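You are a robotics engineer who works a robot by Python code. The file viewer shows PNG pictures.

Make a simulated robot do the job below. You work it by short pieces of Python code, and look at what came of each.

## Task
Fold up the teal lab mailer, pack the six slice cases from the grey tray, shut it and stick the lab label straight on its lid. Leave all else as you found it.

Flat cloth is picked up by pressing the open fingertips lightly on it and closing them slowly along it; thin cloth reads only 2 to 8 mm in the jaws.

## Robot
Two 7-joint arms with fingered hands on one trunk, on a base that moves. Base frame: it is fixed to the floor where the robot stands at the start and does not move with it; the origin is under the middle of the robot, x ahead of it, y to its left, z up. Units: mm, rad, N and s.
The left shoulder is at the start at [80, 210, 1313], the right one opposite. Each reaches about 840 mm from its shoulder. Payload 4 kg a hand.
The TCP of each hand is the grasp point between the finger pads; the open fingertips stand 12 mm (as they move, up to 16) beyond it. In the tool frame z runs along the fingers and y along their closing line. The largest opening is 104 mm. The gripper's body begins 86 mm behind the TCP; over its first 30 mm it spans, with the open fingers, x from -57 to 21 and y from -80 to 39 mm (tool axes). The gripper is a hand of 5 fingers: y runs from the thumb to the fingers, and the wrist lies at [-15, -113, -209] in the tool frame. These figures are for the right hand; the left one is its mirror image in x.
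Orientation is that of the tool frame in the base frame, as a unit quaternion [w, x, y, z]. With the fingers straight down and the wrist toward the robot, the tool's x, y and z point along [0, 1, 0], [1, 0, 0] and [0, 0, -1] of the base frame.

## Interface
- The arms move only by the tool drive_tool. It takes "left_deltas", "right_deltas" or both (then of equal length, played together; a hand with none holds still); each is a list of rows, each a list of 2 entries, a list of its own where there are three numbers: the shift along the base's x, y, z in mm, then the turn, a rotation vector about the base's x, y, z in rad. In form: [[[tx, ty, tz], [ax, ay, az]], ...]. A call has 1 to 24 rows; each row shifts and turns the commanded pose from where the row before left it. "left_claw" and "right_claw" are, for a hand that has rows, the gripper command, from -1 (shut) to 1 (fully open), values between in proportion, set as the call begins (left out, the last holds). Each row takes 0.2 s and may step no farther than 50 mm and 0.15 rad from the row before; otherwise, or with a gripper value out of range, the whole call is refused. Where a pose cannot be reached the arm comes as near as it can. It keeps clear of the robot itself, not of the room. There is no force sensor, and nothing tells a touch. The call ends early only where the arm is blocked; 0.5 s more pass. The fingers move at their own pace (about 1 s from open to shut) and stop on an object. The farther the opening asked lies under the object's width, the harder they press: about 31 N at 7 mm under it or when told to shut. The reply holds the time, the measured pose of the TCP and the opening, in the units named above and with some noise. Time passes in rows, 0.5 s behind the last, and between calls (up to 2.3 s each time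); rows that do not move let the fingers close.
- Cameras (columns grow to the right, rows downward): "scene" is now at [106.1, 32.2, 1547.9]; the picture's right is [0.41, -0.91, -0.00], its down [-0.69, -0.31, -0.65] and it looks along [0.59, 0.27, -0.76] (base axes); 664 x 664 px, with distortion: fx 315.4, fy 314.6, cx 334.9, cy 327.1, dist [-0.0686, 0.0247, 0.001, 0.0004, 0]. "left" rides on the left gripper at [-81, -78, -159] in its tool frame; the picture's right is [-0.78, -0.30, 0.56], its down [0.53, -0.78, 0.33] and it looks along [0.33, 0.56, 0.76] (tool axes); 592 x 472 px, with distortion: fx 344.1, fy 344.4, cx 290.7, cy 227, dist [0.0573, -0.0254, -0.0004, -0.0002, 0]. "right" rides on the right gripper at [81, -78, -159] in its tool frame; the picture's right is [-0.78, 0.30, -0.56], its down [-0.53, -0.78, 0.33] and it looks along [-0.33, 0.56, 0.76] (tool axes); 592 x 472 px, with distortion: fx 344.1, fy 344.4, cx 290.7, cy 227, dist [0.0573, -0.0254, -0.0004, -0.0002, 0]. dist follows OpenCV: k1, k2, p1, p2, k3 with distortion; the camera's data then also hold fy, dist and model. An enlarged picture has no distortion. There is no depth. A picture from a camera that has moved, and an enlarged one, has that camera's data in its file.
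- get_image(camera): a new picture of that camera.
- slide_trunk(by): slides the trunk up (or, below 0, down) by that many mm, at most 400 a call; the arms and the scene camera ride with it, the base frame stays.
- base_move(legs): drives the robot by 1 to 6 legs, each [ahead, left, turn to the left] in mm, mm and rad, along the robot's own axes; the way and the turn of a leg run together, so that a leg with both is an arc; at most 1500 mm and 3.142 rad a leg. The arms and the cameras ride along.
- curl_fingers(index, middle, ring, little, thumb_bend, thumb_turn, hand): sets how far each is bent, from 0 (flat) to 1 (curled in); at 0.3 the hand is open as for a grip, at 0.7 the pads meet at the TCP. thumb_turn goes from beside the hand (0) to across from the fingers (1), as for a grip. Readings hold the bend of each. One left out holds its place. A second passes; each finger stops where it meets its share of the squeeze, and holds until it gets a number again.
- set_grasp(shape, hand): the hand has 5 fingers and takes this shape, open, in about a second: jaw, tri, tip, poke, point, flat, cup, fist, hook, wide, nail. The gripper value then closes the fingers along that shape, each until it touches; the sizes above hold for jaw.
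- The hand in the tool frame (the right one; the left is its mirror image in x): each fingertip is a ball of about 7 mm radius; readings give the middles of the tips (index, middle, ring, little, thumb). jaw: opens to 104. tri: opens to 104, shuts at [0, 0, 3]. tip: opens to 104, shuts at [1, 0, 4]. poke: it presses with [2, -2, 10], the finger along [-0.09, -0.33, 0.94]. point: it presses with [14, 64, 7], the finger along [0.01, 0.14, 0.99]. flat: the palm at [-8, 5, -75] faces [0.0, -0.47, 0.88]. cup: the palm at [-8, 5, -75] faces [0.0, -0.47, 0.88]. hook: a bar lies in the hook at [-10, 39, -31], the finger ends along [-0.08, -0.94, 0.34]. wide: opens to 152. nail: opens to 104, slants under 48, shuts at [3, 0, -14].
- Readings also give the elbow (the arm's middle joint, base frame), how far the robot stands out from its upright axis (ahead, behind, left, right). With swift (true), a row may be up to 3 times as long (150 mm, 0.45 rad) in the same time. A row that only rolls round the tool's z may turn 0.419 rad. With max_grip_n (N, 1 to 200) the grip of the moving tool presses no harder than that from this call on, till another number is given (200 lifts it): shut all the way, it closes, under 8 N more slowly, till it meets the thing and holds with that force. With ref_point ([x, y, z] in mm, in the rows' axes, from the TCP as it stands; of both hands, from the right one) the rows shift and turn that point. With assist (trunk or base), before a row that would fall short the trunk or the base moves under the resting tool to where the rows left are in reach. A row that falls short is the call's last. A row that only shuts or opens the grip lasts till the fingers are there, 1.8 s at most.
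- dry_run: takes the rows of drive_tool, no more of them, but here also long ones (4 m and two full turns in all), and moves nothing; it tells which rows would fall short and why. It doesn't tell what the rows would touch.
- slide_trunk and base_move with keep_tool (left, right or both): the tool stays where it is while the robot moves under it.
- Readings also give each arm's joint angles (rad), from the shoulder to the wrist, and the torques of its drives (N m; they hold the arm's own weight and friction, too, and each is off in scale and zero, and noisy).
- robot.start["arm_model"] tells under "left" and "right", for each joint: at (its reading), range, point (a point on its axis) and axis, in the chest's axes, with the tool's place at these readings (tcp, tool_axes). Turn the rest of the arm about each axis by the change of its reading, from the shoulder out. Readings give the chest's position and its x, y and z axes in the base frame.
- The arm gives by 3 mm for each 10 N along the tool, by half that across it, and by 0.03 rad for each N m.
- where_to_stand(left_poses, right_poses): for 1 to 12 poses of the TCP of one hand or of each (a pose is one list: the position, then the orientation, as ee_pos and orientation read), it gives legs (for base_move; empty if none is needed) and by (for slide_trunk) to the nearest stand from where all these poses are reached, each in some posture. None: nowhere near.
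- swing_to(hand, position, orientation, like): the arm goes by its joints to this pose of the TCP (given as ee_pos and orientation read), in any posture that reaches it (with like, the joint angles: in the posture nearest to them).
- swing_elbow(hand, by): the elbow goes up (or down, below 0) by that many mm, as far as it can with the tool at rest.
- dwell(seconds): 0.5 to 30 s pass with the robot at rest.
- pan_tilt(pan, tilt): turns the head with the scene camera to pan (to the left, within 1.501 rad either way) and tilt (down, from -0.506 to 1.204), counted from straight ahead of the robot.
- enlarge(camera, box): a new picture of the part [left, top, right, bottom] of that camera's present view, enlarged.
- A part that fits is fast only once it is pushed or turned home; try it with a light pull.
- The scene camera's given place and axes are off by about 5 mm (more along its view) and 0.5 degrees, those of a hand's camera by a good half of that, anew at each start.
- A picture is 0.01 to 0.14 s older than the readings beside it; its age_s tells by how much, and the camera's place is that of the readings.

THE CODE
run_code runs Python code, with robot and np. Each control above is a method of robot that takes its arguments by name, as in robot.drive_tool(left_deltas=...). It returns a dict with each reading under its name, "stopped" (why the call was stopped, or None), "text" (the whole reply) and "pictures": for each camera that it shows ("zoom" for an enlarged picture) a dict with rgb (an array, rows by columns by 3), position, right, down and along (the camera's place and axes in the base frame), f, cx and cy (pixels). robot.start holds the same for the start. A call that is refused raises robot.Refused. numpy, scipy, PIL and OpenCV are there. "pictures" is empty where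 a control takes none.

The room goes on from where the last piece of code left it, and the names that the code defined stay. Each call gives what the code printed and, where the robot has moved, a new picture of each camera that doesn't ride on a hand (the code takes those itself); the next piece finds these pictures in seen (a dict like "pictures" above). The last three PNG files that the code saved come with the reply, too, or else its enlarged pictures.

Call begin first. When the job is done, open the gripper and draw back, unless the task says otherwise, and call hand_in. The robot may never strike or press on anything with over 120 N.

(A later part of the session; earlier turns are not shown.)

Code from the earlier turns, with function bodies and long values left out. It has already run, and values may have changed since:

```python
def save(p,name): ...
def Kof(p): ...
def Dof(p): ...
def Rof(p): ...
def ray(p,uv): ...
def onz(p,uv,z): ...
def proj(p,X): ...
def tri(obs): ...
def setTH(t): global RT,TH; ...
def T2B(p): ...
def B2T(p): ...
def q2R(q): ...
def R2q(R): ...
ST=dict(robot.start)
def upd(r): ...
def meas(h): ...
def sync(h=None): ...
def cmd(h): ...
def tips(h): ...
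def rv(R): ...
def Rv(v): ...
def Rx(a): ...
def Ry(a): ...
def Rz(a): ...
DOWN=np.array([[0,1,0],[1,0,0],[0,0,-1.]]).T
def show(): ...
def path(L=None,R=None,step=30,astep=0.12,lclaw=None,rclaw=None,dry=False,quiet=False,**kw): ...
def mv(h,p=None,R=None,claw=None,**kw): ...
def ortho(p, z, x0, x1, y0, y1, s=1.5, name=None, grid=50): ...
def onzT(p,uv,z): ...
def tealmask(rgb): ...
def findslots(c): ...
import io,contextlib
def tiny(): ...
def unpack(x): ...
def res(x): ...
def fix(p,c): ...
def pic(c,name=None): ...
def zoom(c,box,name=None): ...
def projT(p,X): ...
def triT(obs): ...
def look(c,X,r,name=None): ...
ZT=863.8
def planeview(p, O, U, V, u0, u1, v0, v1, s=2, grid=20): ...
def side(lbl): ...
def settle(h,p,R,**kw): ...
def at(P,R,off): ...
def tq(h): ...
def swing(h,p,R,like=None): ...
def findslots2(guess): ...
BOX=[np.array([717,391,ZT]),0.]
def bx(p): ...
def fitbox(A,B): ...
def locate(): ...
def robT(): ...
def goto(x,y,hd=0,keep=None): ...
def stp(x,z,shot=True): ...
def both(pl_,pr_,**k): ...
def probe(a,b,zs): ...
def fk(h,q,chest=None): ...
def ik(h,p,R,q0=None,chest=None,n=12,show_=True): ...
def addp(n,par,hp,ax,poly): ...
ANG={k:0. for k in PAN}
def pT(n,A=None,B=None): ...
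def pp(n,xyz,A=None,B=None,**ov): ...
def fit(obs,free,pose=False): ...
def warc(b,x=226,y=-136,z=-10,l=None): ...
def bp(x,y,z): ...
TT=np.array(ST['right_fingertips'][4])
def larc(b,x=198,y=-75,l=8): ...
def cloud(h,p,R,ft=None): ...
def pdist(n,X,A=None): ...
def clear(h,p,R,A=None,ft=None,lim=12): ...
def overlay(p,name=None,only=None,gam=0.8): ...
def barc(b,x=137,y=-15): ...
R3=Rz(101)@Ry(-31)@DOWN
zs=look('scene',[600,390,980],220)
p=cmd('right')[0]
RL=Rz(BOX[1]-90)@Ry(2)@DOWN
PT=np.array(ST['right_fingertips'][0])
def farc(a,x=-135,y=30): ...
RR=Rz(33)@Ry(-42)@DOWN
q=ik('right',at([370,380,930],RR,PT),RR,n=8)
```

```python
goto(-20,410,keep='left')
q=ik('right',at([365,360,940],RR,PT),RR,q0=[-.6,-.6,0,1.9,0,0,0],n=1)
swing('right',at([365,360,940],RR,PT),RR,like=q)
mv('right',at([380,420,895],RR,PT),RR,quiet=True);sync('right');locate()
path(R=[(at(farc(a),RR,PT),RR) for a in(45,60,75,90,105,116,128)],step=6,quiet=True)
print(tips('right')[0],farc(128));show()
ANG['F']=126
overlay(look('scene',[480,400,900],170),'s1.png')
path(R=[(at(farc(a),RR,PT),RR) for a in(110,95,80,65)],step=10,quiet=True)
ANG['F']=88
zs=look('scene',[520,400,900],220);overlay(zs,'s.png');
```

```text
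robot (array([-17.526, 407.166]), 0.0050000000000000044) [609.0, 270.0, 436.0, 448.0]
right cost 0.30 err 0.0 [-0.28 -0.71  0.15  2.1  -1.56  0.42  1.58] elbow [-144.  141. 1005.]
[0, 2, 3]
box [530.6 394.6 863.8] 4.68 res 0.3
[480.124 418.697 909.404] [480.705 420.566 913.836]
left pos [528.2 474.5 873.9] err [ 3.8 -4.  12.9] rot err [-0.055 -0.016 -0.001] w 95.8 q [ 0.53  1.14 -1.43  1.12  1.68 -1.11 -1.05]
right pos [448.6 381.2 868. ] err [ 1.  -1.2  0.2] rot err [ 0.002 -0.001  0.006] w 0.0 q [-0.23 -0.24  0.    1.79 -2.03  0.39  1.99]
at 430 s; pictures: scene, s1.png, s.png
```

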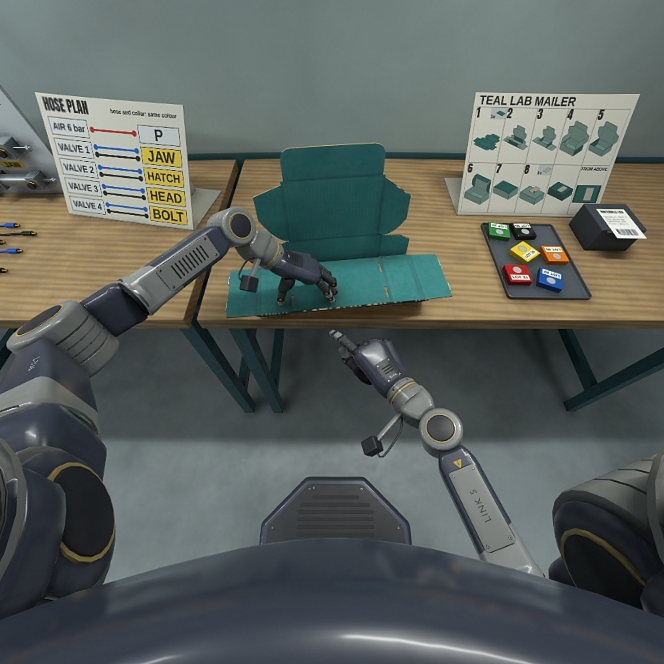

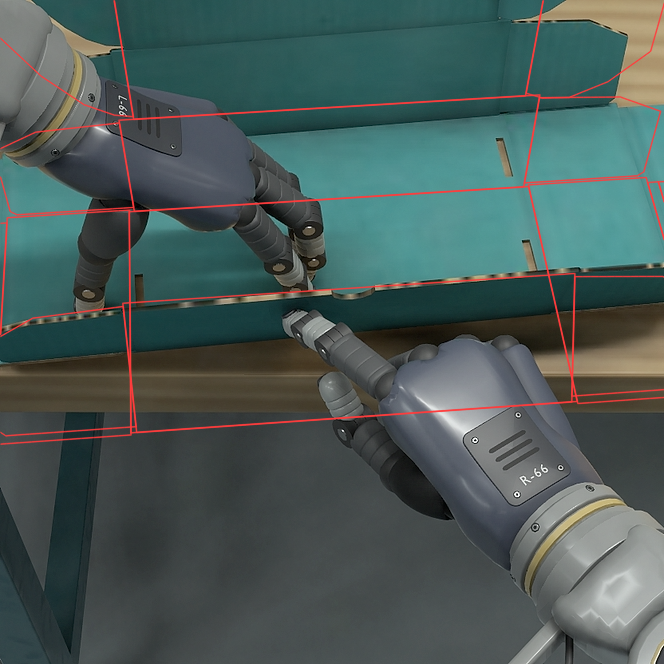

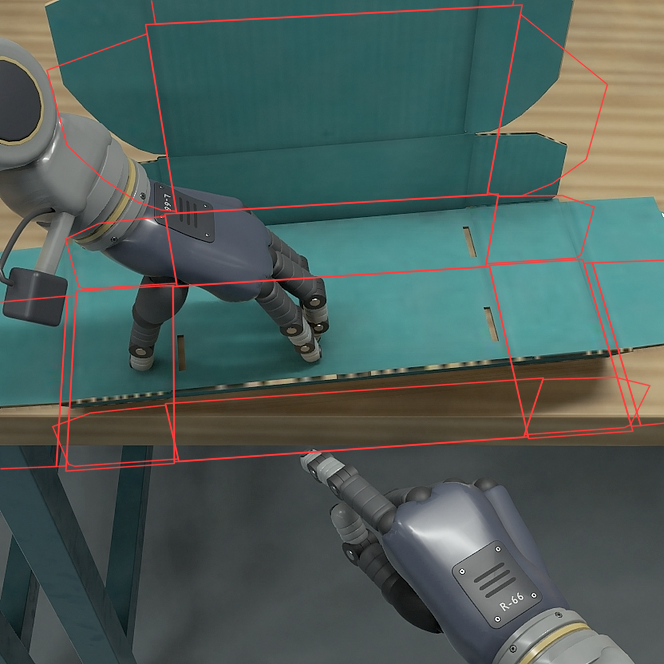

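```python
mv('left',meas('left')[0]+[0,0,20],RL,quiet=True,step=12)
BOX[0]=np.array([585,395,ZT]);BOX[1]=5;locate()
ANG['F']=57
goto(40,410)
RL=Rz(BOX[1]-90)@Ry(2)@DOWN
mv('left',bp(2,60,893),RL,quiet=True);sync('left');mv('left',bp(2,60,885),RL,quiet=True);t0=tq('left')
RL=Rz(BOX[1]-90)@Ry(6.5)@DOWN
mv('left',bp(2,62,850),RL,step=5);print(tips('left').round(1),tq('left')-t0,ST['left_bend'])
locate()
overlay(look('scene',[560,400,900],220),'s.png');
```

```text
[0, 2, 3]
box [587.4 401.6 863.8] 6.61 res 0.2
robot (array([ 37.639, 412.071]), -0.0010000000000000009) [613.0, 270.0, 439.0, 311.0]
left pos [583.6 459.2 874.6] err [ 1.4 -4.3 24.6] rot err [-0.093 -0.03   0.005] w 93.3 q [ 0.48  1.16 -1.44  1.13  1.63 -1.08 -0.95]
right pos [439.6 379.8 865.5] err [-4.1  1.5  0.9] rot err [-0.001 -0.005  0.001] w 96.1 q [-0.29 -0.45  0.    1.91 -1.84  0.3   1.79]
[[585.  399.4 870.2]
 [600.6 402.7 870.6]
 [618.  404.5 873.2]
 [633.  408.6 893. ]
 [576.9 517.4 874.7]] [ -2.6  -13.4  -14.3   -6.26  -4.29  -2.08  -0.11] [0.31, 0.31, 0.3, 0.31, 0.35, 0.97]
[0, 2, 3]
box [593.6 402.  863.8] 6.26 res 0.2
at 444 s; pictures: scene, s.png
```

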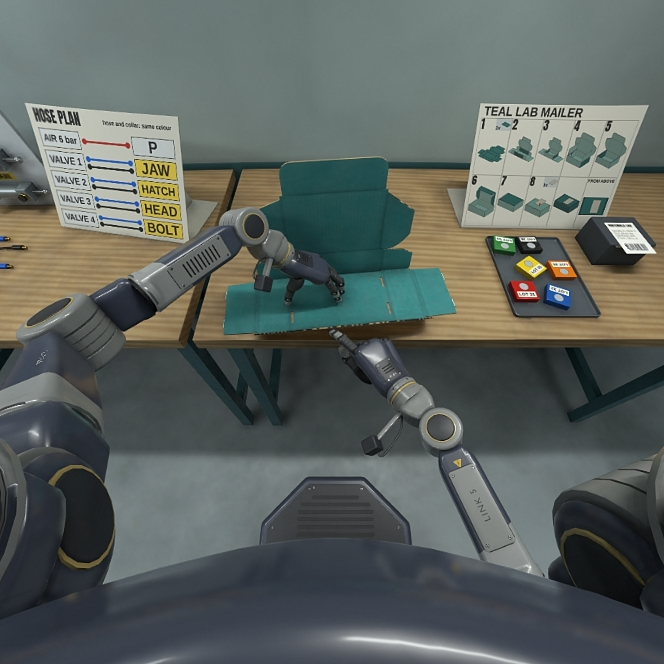

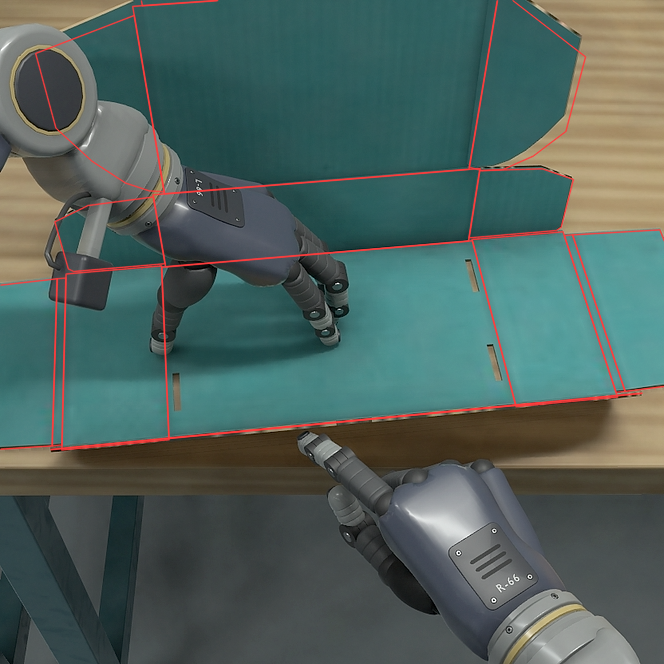

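```python
RL=Rz(BOX[1]-90)@Ry(4.5)@DOWN
mv('left',cmd('left')[0]+[0,0,-1],RL,quiet=True);print(tips('left').round(1),tq('left')-t0)
RR=Rz(25)@Ry(-38)@DOWN;sync('right')
def farc(a,x=-138,y=32): return pp('F',[x,y,-8.6],A=dict(ANG,F=a))
path(R=[(at(farc(a),RR,PT),RR) for a in(48,60,75,95)],step=6,quiet=True)
print(tips('right')[0],farc(95),tq('right'))
ANG.update(F=95,B=85,lid=0)
overlay(look('scene',[560,400,900],200),'s.png');
```

```text
[[583.5 402.8 870.8]
 [601.  403.7 870.6]
 [616.5 407.6 873.8]
 [631.4 412.2 893.6]
 [576.6 521.  871.4]] [ -4.65 -12.92 -12.39  -6.25  -3.96  -1.12  -0.14]
[507.64  424.42  919.462] [510.687 425.064 924.416] [ 0.04  1.02 -1.12  7.37  0.66 -1.57  0.11]
at 450 s; pictures: scene, s.png
```

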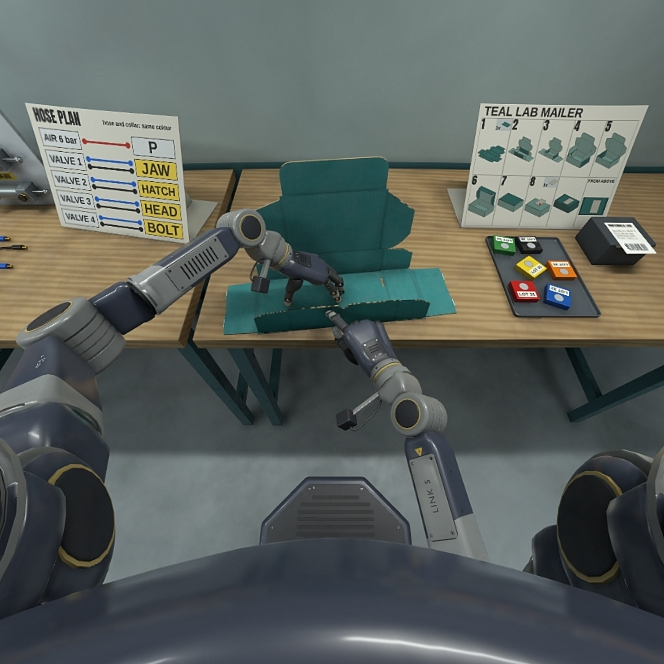

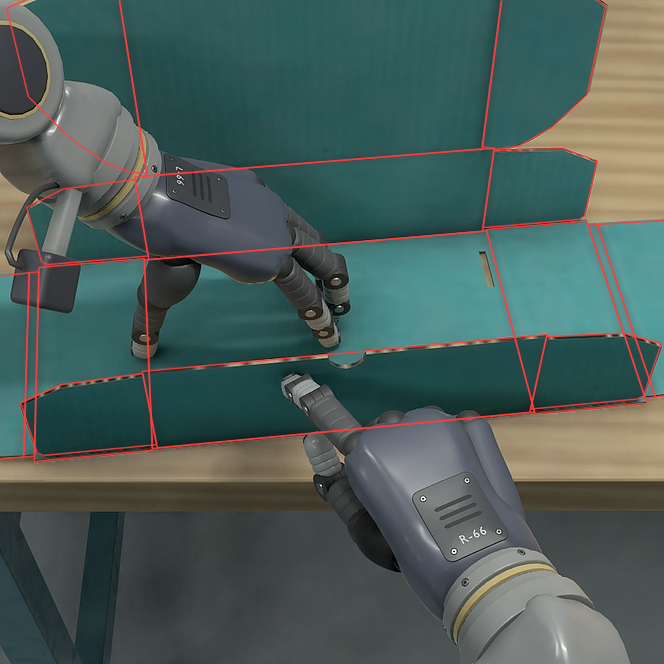

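```python
RR2=Rz(14)@Ry(-36)@DOWN
print(clear('right',at(farc(127),RR2,PT),RR2,dict(ANG,F=127)),clear('left',*meas('left'),dict(ANG,F=127)))
path(R=[(at(farc(a),RR2,PT),RR2) for a in(105,116,126)],step=6,quiet=True)
print(tips('right')[0],farc(126),tq('right'))
ANG.update(F=126)
overlay(look('scene',[560,400,900],200),'s1.png')
path(R=[(at(farc(a),RR2,PT),RR2) for a in(110,95,80,65)],step=10,quiet=True)
ANG['F']=88
zs=look('scene',[560,400,900],200);overlay(zs,'s.png');
```

```text
{'F:i': -1} {'base:i': -1, 'base:m': -1, 'base:r': 2, 'base:t': 0, 'SL:t': 0, 'table:i': 2}
[511.802 426.082 921.53 ] [542.793 428.587 917.248] [ 0.15 -0.07 -1.39  6.62  0.44 -1.3   0.08]
at 457 s; pictures: scene, s1.png, s.png
```

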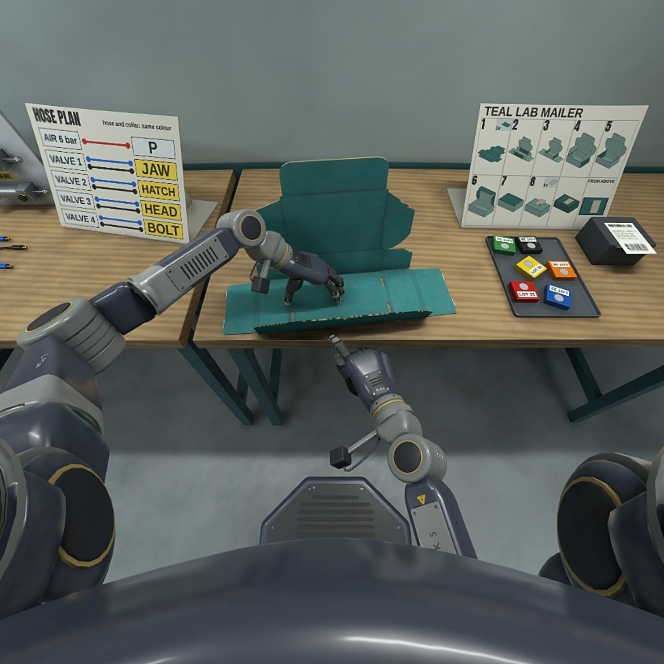

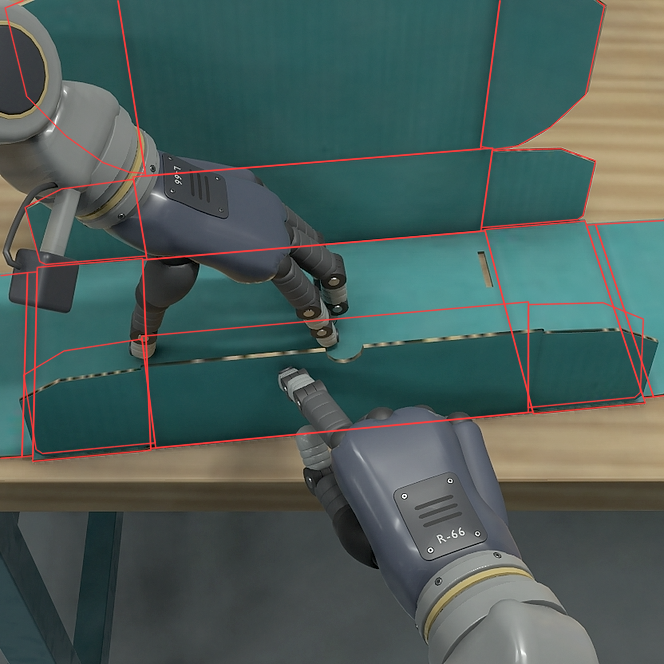

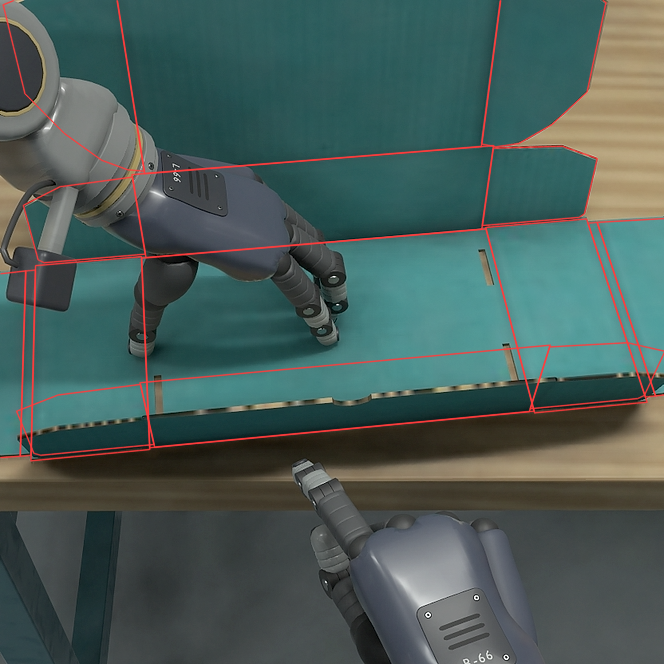

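```python
show();print(ST['text'][:300])
sync('right')
path(R=[(at(farc(a),RR2,PT),RR2) for a in(80,95,105,116,126)],step=10,dry=True);
```

```text
left pos [583.  461.7 873.1] err [ 0.8 -1.8 24.1] rot err [-0.089 -0.031  0.006] w 94.9 q [ 0.49  1.14 -1.43  1.12  1.65 -1.08 -1.  ]
right pos [411.8 386.  878.8] err [-20.4  -9.3   5. ] rot err [ 0.01  -0.022  0.115] w 95.8 q [ 0.29 -0.68 -0.51  2.04 -2.51  0.23  2.16]
clock: 456.6
left_ee_pos: [357.2, 652.3, 873.1]
left_orientation: [0.004, 0.967, 0.255, 0.012]
left_gripper_width: 94.9
left_shape: jaw
left_bend: [0.31, 0.3, 0.3, 0.31, 0.35, 0.97]
left_fingertips: [[-5.9, 59.6, 3.2], [11.2, 58.9, 3.7], [27.5, 58.5, 0.9], [43.2, 55.9, -18.6], [0.4, -58.6, 0.9]]
lef
12 right hand would fall short: row 2, 3, 4, 5, 6, 7 (row 2: the arm would meet the robot's body; short by 9.0 mm and 0.035 rad; another posture of the arm reaches the last pose; with assist the robot looks for a place from which the rows are in reach)
right fingertips at the last pose, as now bent (base frame): [[331.0, 605.0, 912.0], [274.0, 532.0, 917.0], [279.0, 517.0, 921.0], [283.0, 505.0, 924.0], [295.0, 583.0, 915.0]]
at 459 s; pictures: scene
```

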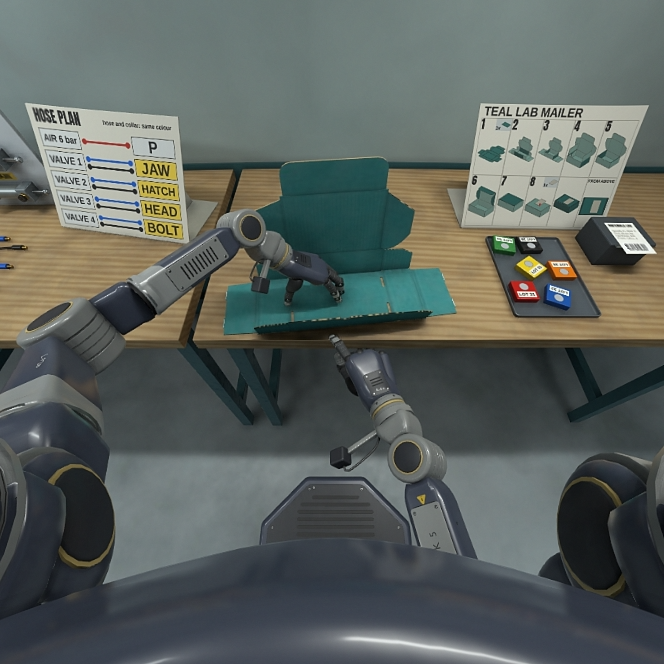

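```python
KNOWN=('clock','left_','right_','trunk','robot x','stands','chest','head','left joints allow','right joints allow')
def upd(r):
    for k,v in r.items():
        if k!='pictures': ST[k]=v
    ex=[l for l in r['text'].split('\n') if l and not l.startswith(KNOWN)]
    if ex: print('>>',' | '.join(ex)[:400])
    return r
_path=path
def path(L=None,R=None,check=True,**kw):
    if check and not kw.get('dry'):
        with contextlib.redirect_stdout(io.StringIO()):
            r=_path(L,R,**dict(kw,dry=True,step=max(kw.get('step',30),40),astep=0.15))
        if 'every row is in reach' not in r['text']:
            raise RuntimeError(r['text'].split('\n')[0])
    return _path(L,R,**kw)
RR2=Rz(20)@Ry(-36)@DOWN
q=ik('right',at(farc(60),RR2,PT),RR2,q0=[-.9,-.4,0.3,1.9,0,0,0],n=1)
swing('right',at(farc(55)+[-15,0,20],RR2,PT),RR2,like=q);show()
print(clear('right',at(farc(127),RR2,PT),RR2,dict(ANG,F=127)))
mv('right',at(farc(58),RR2,PT),RR2,quiet=True);sync('right')
path(R=[(at(farc(a),RR2,PT),RR2) for a in(75,90,105,116,127)],step=7,quiet=True)
print(tips('right')[0],farc(127),tq('right'));show()
ANG.update(F=126)
overlay(look('scene',[560,400,900],200),'s1.png')
path(R=[(at(farc(a),RR2,PT),RR2) for a in(110,95,80,65)],step=10,quiet=True)
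ANG['F']=88
zs=look('scene',[560,400,900],200);overlay(zs,'s.png');
```

```text
right cost 0.07 err 0.0 [-0.52 -0.43 -0.1   1.99 -0.76 -0.39  0.77] elbow [-11. 130. 956.]
left pos [583.2 462.1 873.1] err [ 1.  -1.4 24.1] rot err [-0.089 -0.031  0.006] w 95.0 q [ 0.49  1.13 -1.43  1.12  1.65 -1.08 -1.  ]
right pos [411.2 390.1 888. ] err [0. 0. 0.] rot err [0. 0. 0.] w 95.8 q [-0.49 -0.5  -0.18  2.07 -0.83 -0.42  0.79]
{'F:i': -1}
[542.324 428.556 918.556] [543.737 428.69  916.732] [ 0.59  4.41  0.58  6.09 -0.37  1.07  0.16]
left pos [582.2 460.3 873.1] err [-0.  -3.1 24.1] rot err [-0.089 -0.031  0.006] w 94.9 q [ 0.49  1.14 -1.43  1.12  1.65 -1.08 -1.  ]
right pos [497.7 396.4 878. ] err [-0.9 -1.   2. ] rot err [ 0.001 -0.01   0.002] w 0.1 q [-0.63 -0.21  0.09  1.87 -0.43 -0.42  0.46]
at 472 s; pictures: scene, s1.png, s.png
```

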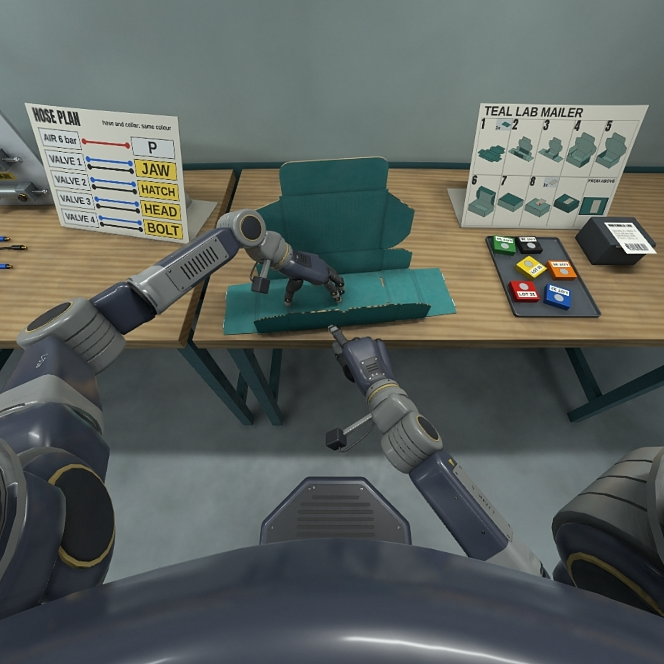

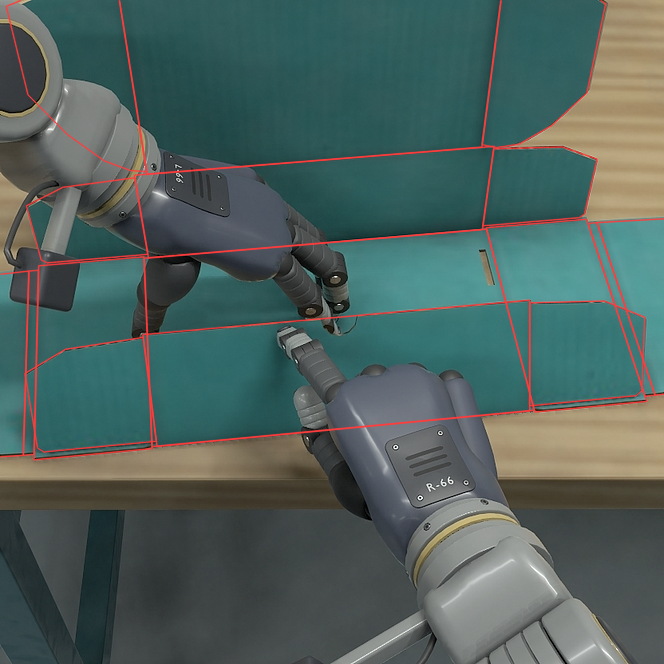

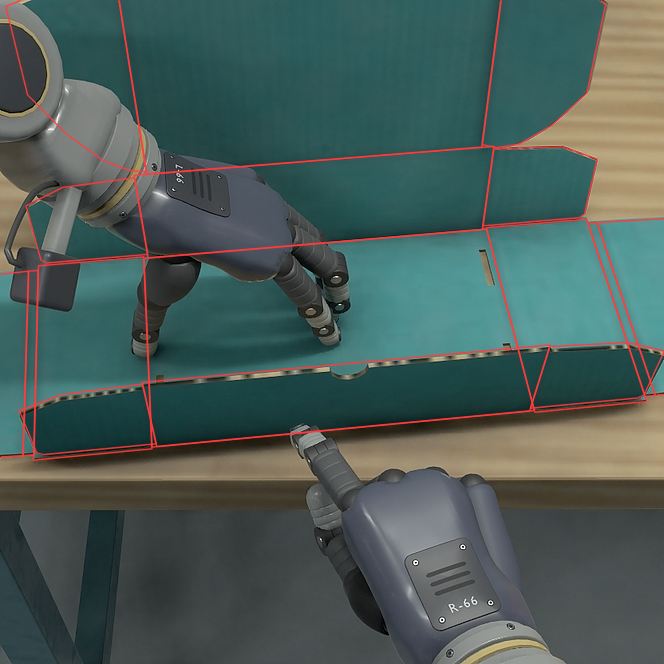

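```python
ANG['F']=87.5
def press(h,x,y,over=24,yaw=None,roll=0):
    s=1 if h=='left' else -1
    yaw=-90*s if yaw is None else yaw
    R0=Rz(BOX[1])@Ry(-roll)@Rz(yaw)
    mv(h,bp(x,y,895),R0@Ry(1)@DOWN,quiet=True);sync(h)
    mv(h,bp(x,y+1*s,874-over),R0@Ry(over*0.19)@DOWN,step=7,quiet=True)
    print(h,'press',tips(h)[[0,1,4]].round(1).tolist())
def release(h,dz=25):
    p,R=meas(h);mv(h,p+[0,0,dz],R,quiet=True,step=12,check=False);sync(h)
release('left')
path(R=[(cmd('right')[0]+[-30,-120,60],Rz(50)@Ry(-30)@DOWN),([480,110,990],Rz(80)@Ry(-30)@DOWN)],quiet=True)
goto(185,380,keep='both');sync();show()
locate()
def earc(n,e,r=56,z=40):
    s=1 if n[1]=='L' else -1;f=-1 if n[0]=='F' else 1
    return pp(n,[f*(76.7+z),s*(116+r),-8.7],A=dict(ANG,**{n:e}))
for n,yw in(('FR',78),('BR',100)):
    R_=Rz(BOX[1]+yw)@Ry(-36)@DOWN
    for e in(-15,0,45,90,130):
        print(n,e,earc(n,e).round(),clear('right',at(earc(n,e),R_,PT),R_,dict(ANG,**{n:max(e,0)})))
    ik('right',at(earc(n,-15),R_,PT),R_,n=1)
tiny()
```

```text
robot (array([185.951, 379.983]), -0.0030000000000000027) [459.0, 270.0, 513.0, 520.0]
left pos [579.8 460.2 895.2] err [0. 0. 0.] rot err [0. 0. 0.] w 94.3 q [ 0.98  1.06 -1.65  1.84  1.43 -1.08 -0.67]
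right pos [475.5 112.5 990.3] err [0. 0. 0.] rot err [0. 0. 0.] w 96.0 q [ 1.72  0.56 -1.04  1.81  1.88 -2.02 -1.2 ]
[3]
FR -15 [511. 224. 902.] {}
FR 0 [526. 221. 902.] {'FR:i': 0}
FR 45 [567. 236. 904.] {'FR:i': 3}
FR 90 [585. 276. 905.] {'FR:i': 3}
FR 130 [573. 313. 905.] {'FR:i': 2}
right cost 1.12 err 0.0 [ 1.69  0.79 -1.77  1.47  2.08 -1.47 -1.76] elbow [ 216.  -43. 1012.]
BR -15 [714. 246. 900.] {}
BR 0 [701. 241. 902.] {'BR:i': 1}
BR 45 [658. 246. 905.] {'BR:i': 3}
BR 90 [631. 281. 907.] {'BR:i': 3}
BR 130 [635. 319. 907.] {'B:r': 8, 'BR:i': 2, 'BR:r': 8, 'WR:i': 10, 'WR:m': 0, 'WR:r': 9}
right cost 421.27 err 29.0 [ 0.31  1.14 -0.36  0.03  1.39 -1.89 -2.17] elbow [ 512.   80. 1079.]
at 488 s; pictures: scene, t.png
```

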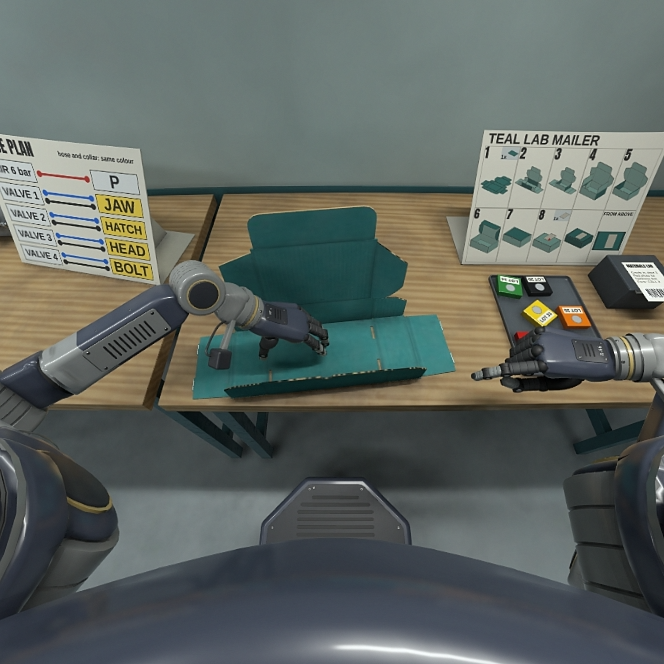

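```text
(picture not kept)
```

```python
RL=Ry(6)@Rz(-87)@DOWN
print(clear('left',bp(-45,0,884),RL))
path(L=[(bp(-20,40,893),RL),(bp(-45,0,884),RL),([467,396,884],RL)],step=8)
print(tips('left').round(1))
mv('left',[500,440,895],Rz(-90)@DOWN,quiet=True)
BOX[0]=np.array([533,397,ZT]);BOX[1]=0
locate()
zs=look('scene',[520,400,900],220);overlay(zs,'s.png');
```

```text
{'base:i': 10, 'base:m': 7, 'base:r': 9, 'table:m': 11}
left pos [466.9 396.8 882.7] err [-0.1  0.8 -1.3] rot err [ 0.002 -0.001  0.   ] w 95.1 q [ 0.89  0.99 -1.83  2.05  1.24 -1.05 -0.34]
right pos [475.1 112.8 990.3] err [-0.4  0.3  0. ] rot err [0.001 0.003 0.005] w 96.0 q [ 1.72  0.56 -1.04  1.81  1.87 -2.02 -1.21]
[[462.9 338.3 879.6]
 [480.6 338.  877.2]
 [497.2 339.8 878.5]
 [514.6 343.2 896.3]
 [463.1 456.4 882.6]]
[2, 3]
box [533.8 396.2 863.8] 0.18 res 0.1
at 498 s; pictures: scene, s.png
```

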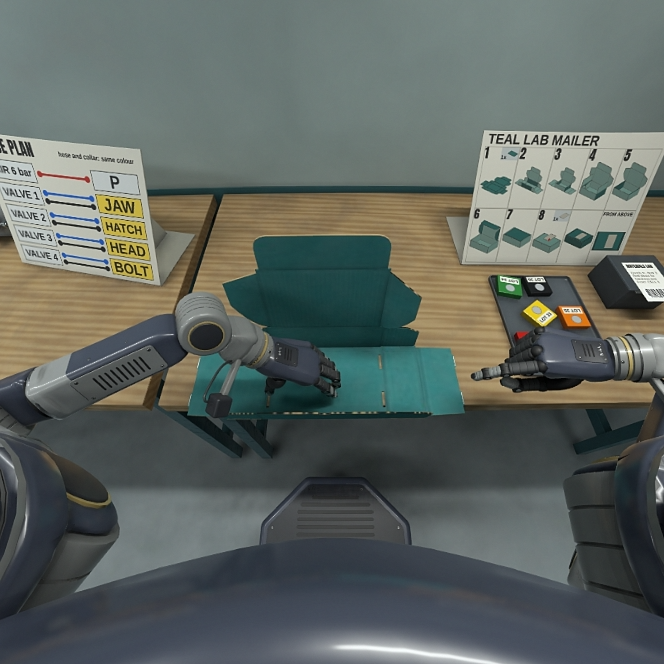

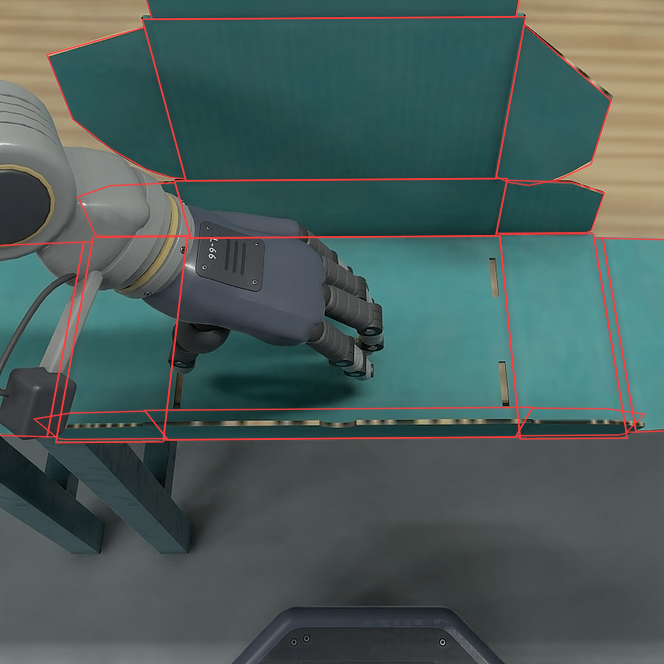

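```python
zs=look('scene',[530,290,900],120,'s.png');zr=look('right',[530,250,900],130,'r.png')
overlay(zs,'s.png');overlay(zr,'r.png');
```

```text
at 501 s; pictures: s.png, r.png
```

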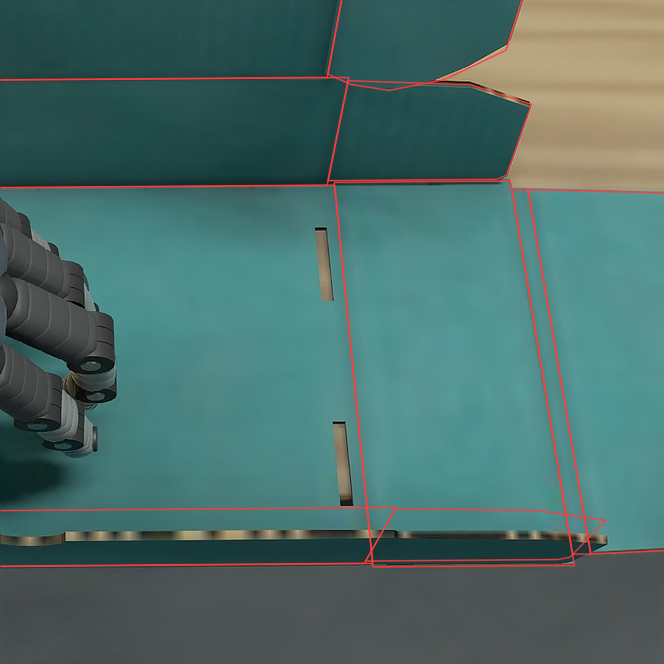

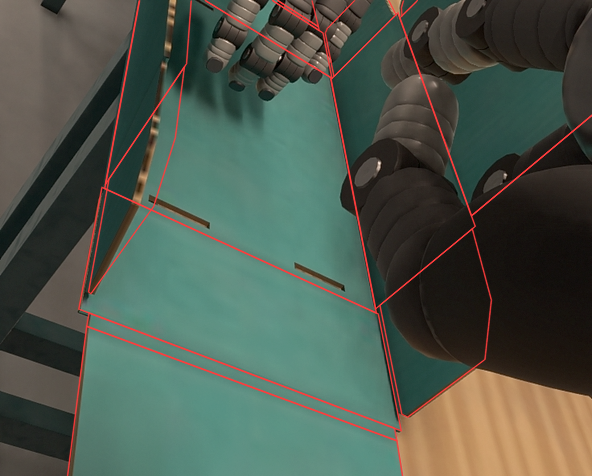

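```python
fit([(zs,'F',1,(396,533)),(zs,'FR',3,(607,541))],['F'])
upd(robot.dwell(seconds=15))
zs=look('scene',[530,290,900],120);overlay(zs,'s.png');
```

```text
{'F': np.float64(80.7)} [533.8 396.2 863.8] 0.2 res [ 0.7  0.2  0.6 -0.5]
at 518 s; pictures: scene, s.png
```

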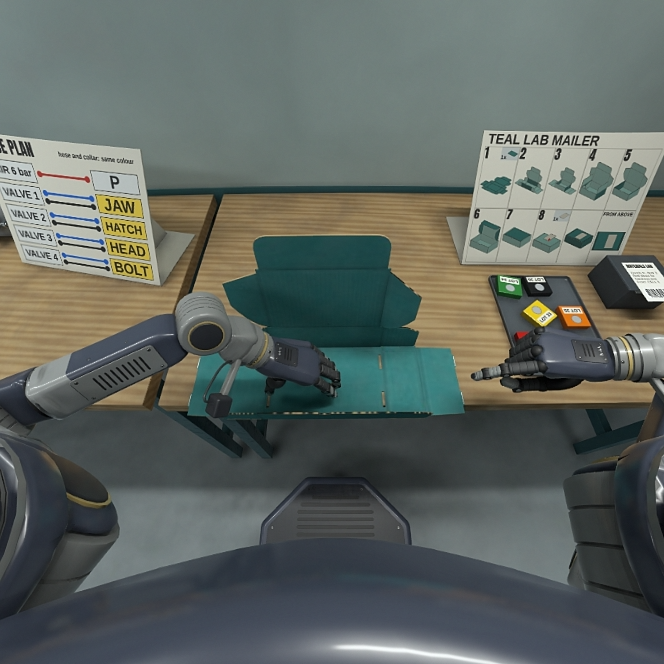

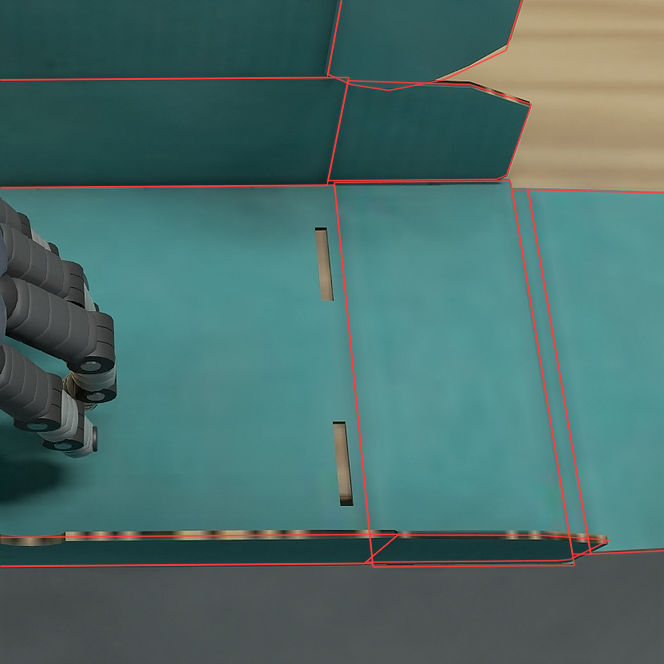

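```python
mv('left',bp(2,60,900),Rz(-90)@DOWN,quiet=True)
goto(-20,400,keep='left');sync()
press('left',4,60);locate()
RR2=Rz(20)@Ry(-36)@DOWN
q=ik('right',at(farc(55)+[-15,0,20],RR2,PT),RR2,q0=[-.6,-.4,0.1,1.9,-.5,-.4,.5],n=1)
swing('right',at(farc(55)+[-15,-40,30],RR2,PT),RR2,like=q)
print(clear('right',at(farc(134),RR2,PT),RR2,dict(ANG,F=134)),clear('left',*meas('left'),dict(ANG,F=134)))
mv('right',at(farc(65),RR2,PT),RR2,quiet=True);sync('right')
path(R=[(at(farc(a),RR2,PT),RR2) for a in(80,95,110,122,134)],step=7,quiet=True)
print(tips('right')[0],farc(134),tq('right'))
ANG.update(F=133)
overlay(look('scene',[500,400,900],170),'s1.png')
path(R=[(at(farc(a),RR2,PT),RR2) for a in(115,95,80,65)],step=10,quiet=True)
ANG['F']=90
zs=look('scene',[500,400,900],170);overlay(zs,'s.png');
```

```text
robot (array([-24.883, 394.643]), -0.009000000000000008) [620.0, 270.0, 419.0, 520.0]
left press [[533.8, 396.3, 868.2], [549.7, 398.7, 870.3], [540.2, 514.8, 871.1]]
[3]
right cost 0.08 err 0.0 [-0.59 -0.42 -0.17  2.03 -0.9  -0.52  0.88] elbow [-64. 109. 956.]
{'F:i': -1} {'base:i': -1, 'base:m': -1, 'base:r': 2, 'base:t': 1, 'SL:t': 0, 'table:i': 2}
[481.171 428.756 939.9  ] [493.402 428.069 912.67 ] [ -0.01  -8.64   0.43 -12.52   0.75  -5.49  -0.32]
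at 545 s; pictures: scene, s1.png, s.png
```

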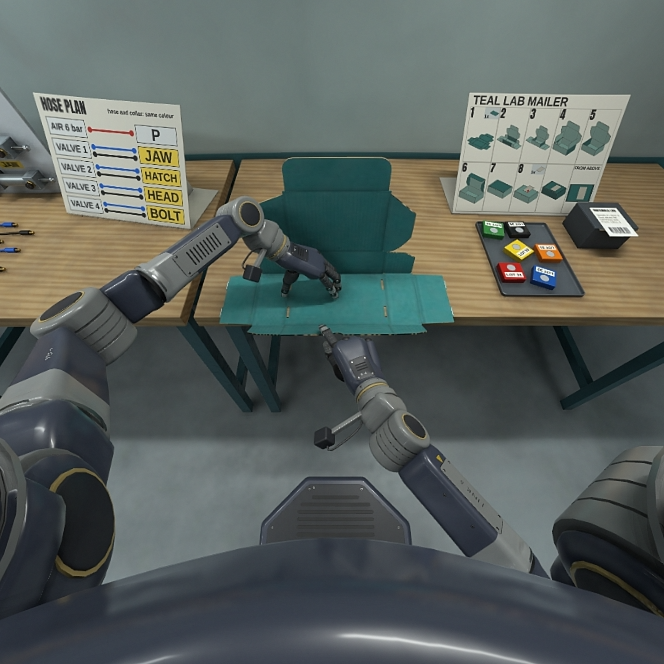

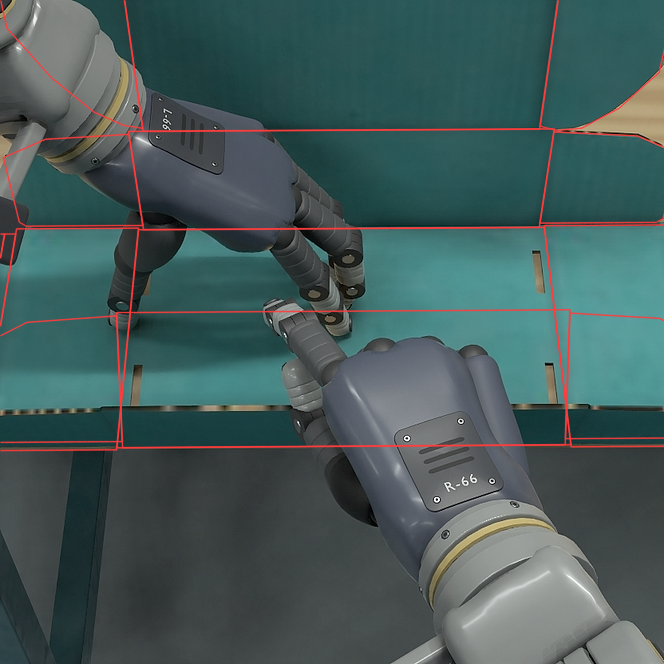

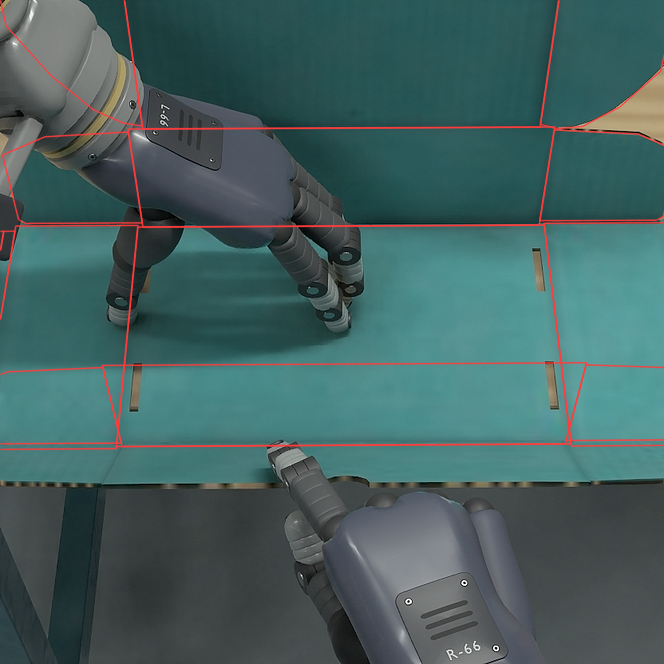

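```python
show();print(ST['right_fingertips'],ST['right_bend'],PT,tips('right').round(),tq('right'))
mv('right',cmd('right')[0]+[-10,0,35],None,step=10,quiet=True)
mv('right',cmd('right')[0]+[-70,0,0],None,step=20)
print(ST['right_fingertips'],ST['right_bend'])
ANG['F']=45
zs=look('scene',[480,400,900],190);overlay(zs,'s.png');zr=pic('right');overlay(zr,'r.png');
```

```text
left pos [537.  457.5 872.8] err [-0.6  0.3 22.8] rot err [-0.087 -0.027 -0.002] w 94.5 q [ 0.42  1.16 -1.38  0.96  1.72 -1.17 -1.2 ]
right pos [375.5 395.5 874.4] err [-2.6 -1.   0.6] rot err [0.003 0.002 0.004] w 96.0 q [-0.57 -0.37 -0.12  1.97 -0.8  -0.46  0.81]
[[13.7, 61.7, -0.1], [-10.0, -6.8, -58.3], [-25.1, -9.2, -63.5], [-37.2, -9.9, -66.9], [18.2, 29.8, -25.8]] [0.29, 1.0, 1.0, 1.0, 0.98, 0.87] [14.  66.9 -1.7] [[418. 425. 911.]
 [342. 372. 918.]
 [342. 356. 920.]
 [344. 344. 923.]
 [378. 416. 913.]] [ 0.18  1.29 -0.24  6.54 -0.43  0.95  0.12]
left pos [536.7 457.3 872.8] err [-0.9  0.1 22.8] rot err [-0.087 -0.029  0.   ] w 94.5 q [ 0.42  1.16 -1.38  0.96  1.72 -1.17 -1.2 ]
right pos [294.7 396.1 908.3] err [-3.5 -0.4 -0.5] rot err [0.002 0.004 0.004] w 96.0 q [-0.55 -0.61 -0.36  2.17 -1.16 -0.58  1.03]
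[[13.7, 61.7, -0.1], [-10.0, -6.8, -58.3], [-25.1, -9.2, -63.5], [-37.2, -9.9, -66.9], [18.2, 29.8, -25.8]] [0.29, 1.0, 1.0, 1.0, 0.98, 0.87]
at 551 s; pictures: scene, s.png, r.png
```

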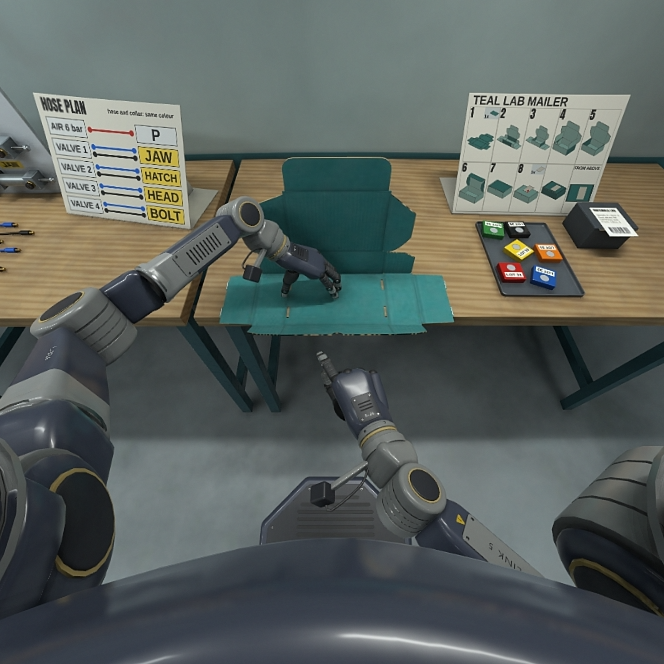

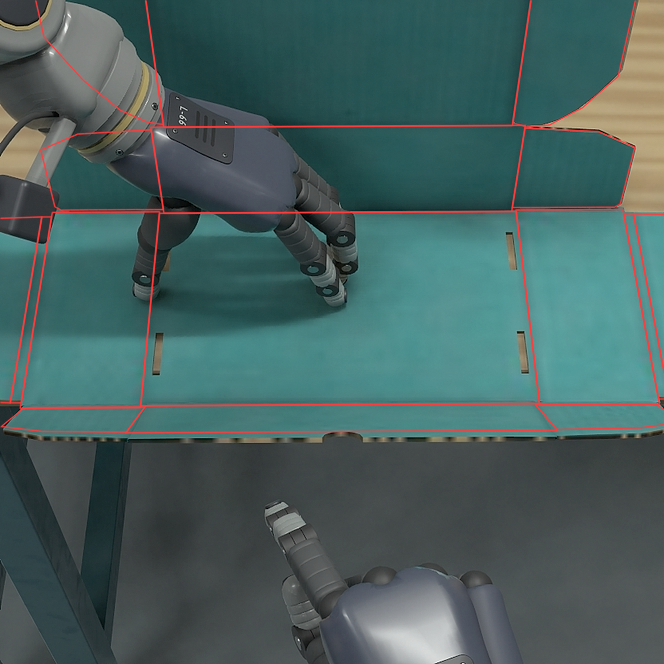

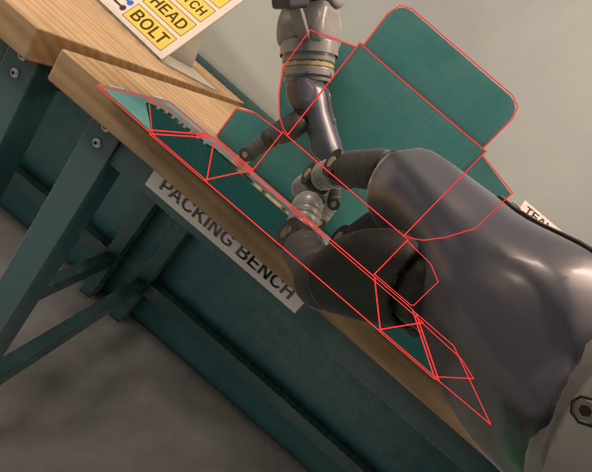

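```python
ANG['F']=38
fit([(zs,'F',(-147.7,-11),(362,437)),(zs,'F',(-147.7,11),(322,438))],['F'])
def sweep(h,W,lim=8,n=None,start=None):
    c=start or cmd(h);o={}
    for p,R in W:
        p=c[0] if p is None else np.array(p,float);R=c[1] if R is None else R
        k=n or int(max(np.linalg.norm(p-c[0])/12,np.linalg.norm(rv(R@c[1].T))/0.1))+1
        for t in np.linspace(0,1,k+1)[1:]:
            for a,d in clear(h,c[0]+t*(p-c[0]),Rv(t*rv(R@c[1].T))@c[1],lim=lim).items(): o[a]=min(o.get(a,99),d)
        c=(p,R)
    return o
def go(h,W,ok=(),lim=4,**kw):
    o=sweep(h,W,lim=lim);bad={k:v for k,v in o.items() if not any(k.startswith(a) for a in ok)}
    if bad: raise RuntimeError('clearance %s %s'%(h,bad))
    kw.setdefault('quiet',True)
    return path(**{'L' if h=='left' else 'R':W},**kw)
PT=np.array(ST['right_fingertips'][0]);sync('right')
def farc(a,x=-134,y=32): return pp('F',[x,y,-8.6],A=dict(ANG,F=a))
go('right',[(at([360,428,875],RR2,PT),RR2),(at(farc(22),RR2,PT),RR2)],ok=('F:i',),step=15)
path(R=[(at(farc(a),RR2,PT),RR2) for a in(40,60,80,95)],step=7,quiet=True)
print(tips('right')[0],farc(95),tq('right'))
ANG['F']=95
overlay(look('scene',[490,400,900],170),'s1.png');
```

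```text
{'F': np.float64(42.1)} [533.8 396.2 863.8] 0.2 res [-0.2  0.2 -0.6 -0.2]
[453.735 429.605 920.949] [453.433 427.941 920.431] [ 0.03  4.64  0.99  7.6  -0.43  1.26  0.12]
at 559 s; pictures: scene, s1.png
```

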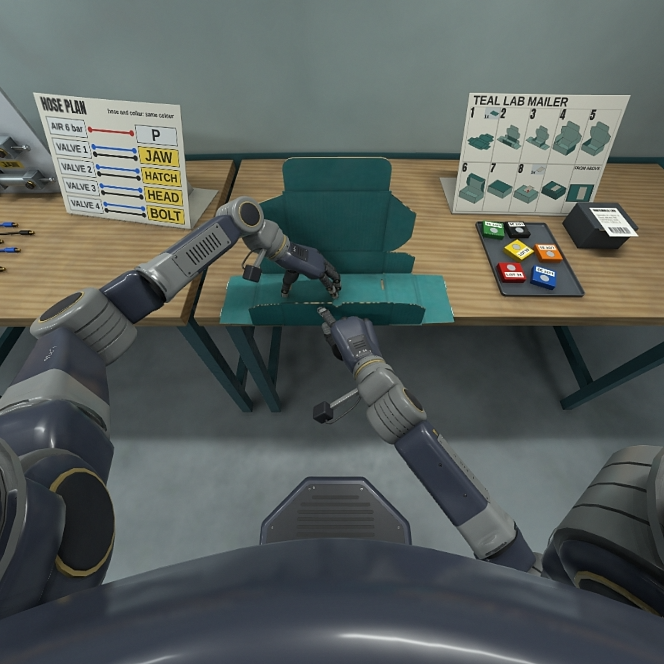

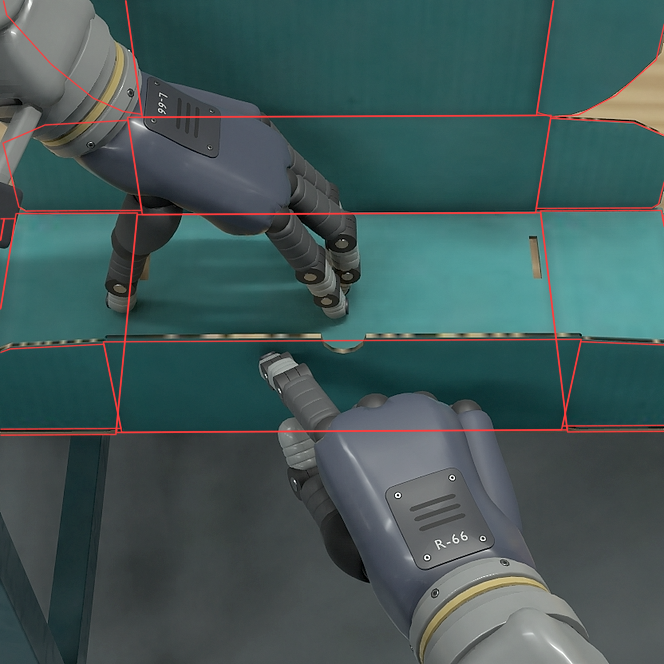

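```python
path(R=[(at(farc(a),RR2,PT),RR2) for a in(110,120,130)],step=7,quiet=True)
print(tips('right')[0],farc(130),tq('right'))
ANG.update(F=131)
overlay(look('scene',[500,400,900],170),'s1.png')
path(R=[(at(farc(a),RR2,PT),RR2) for a in(115,95,80,65)],step=10,quiet=True)
ANG['F']=90
zs=look('scene',[500,400,900],170);overlay(zs,'s2.png')
upd(robot.dwell(seconds=6))
zs=look('scene',[500,400,900],170);overlay(zs,'s.png');
```

```text
[487.44  428.383 915.716] [487.25  428.05  912.022] [ 0.69  5.18  1.3   6.18 -0.38  1.05  0.08]
at 573 s; pictures: scene, s1.png, s2.png, s.png
```

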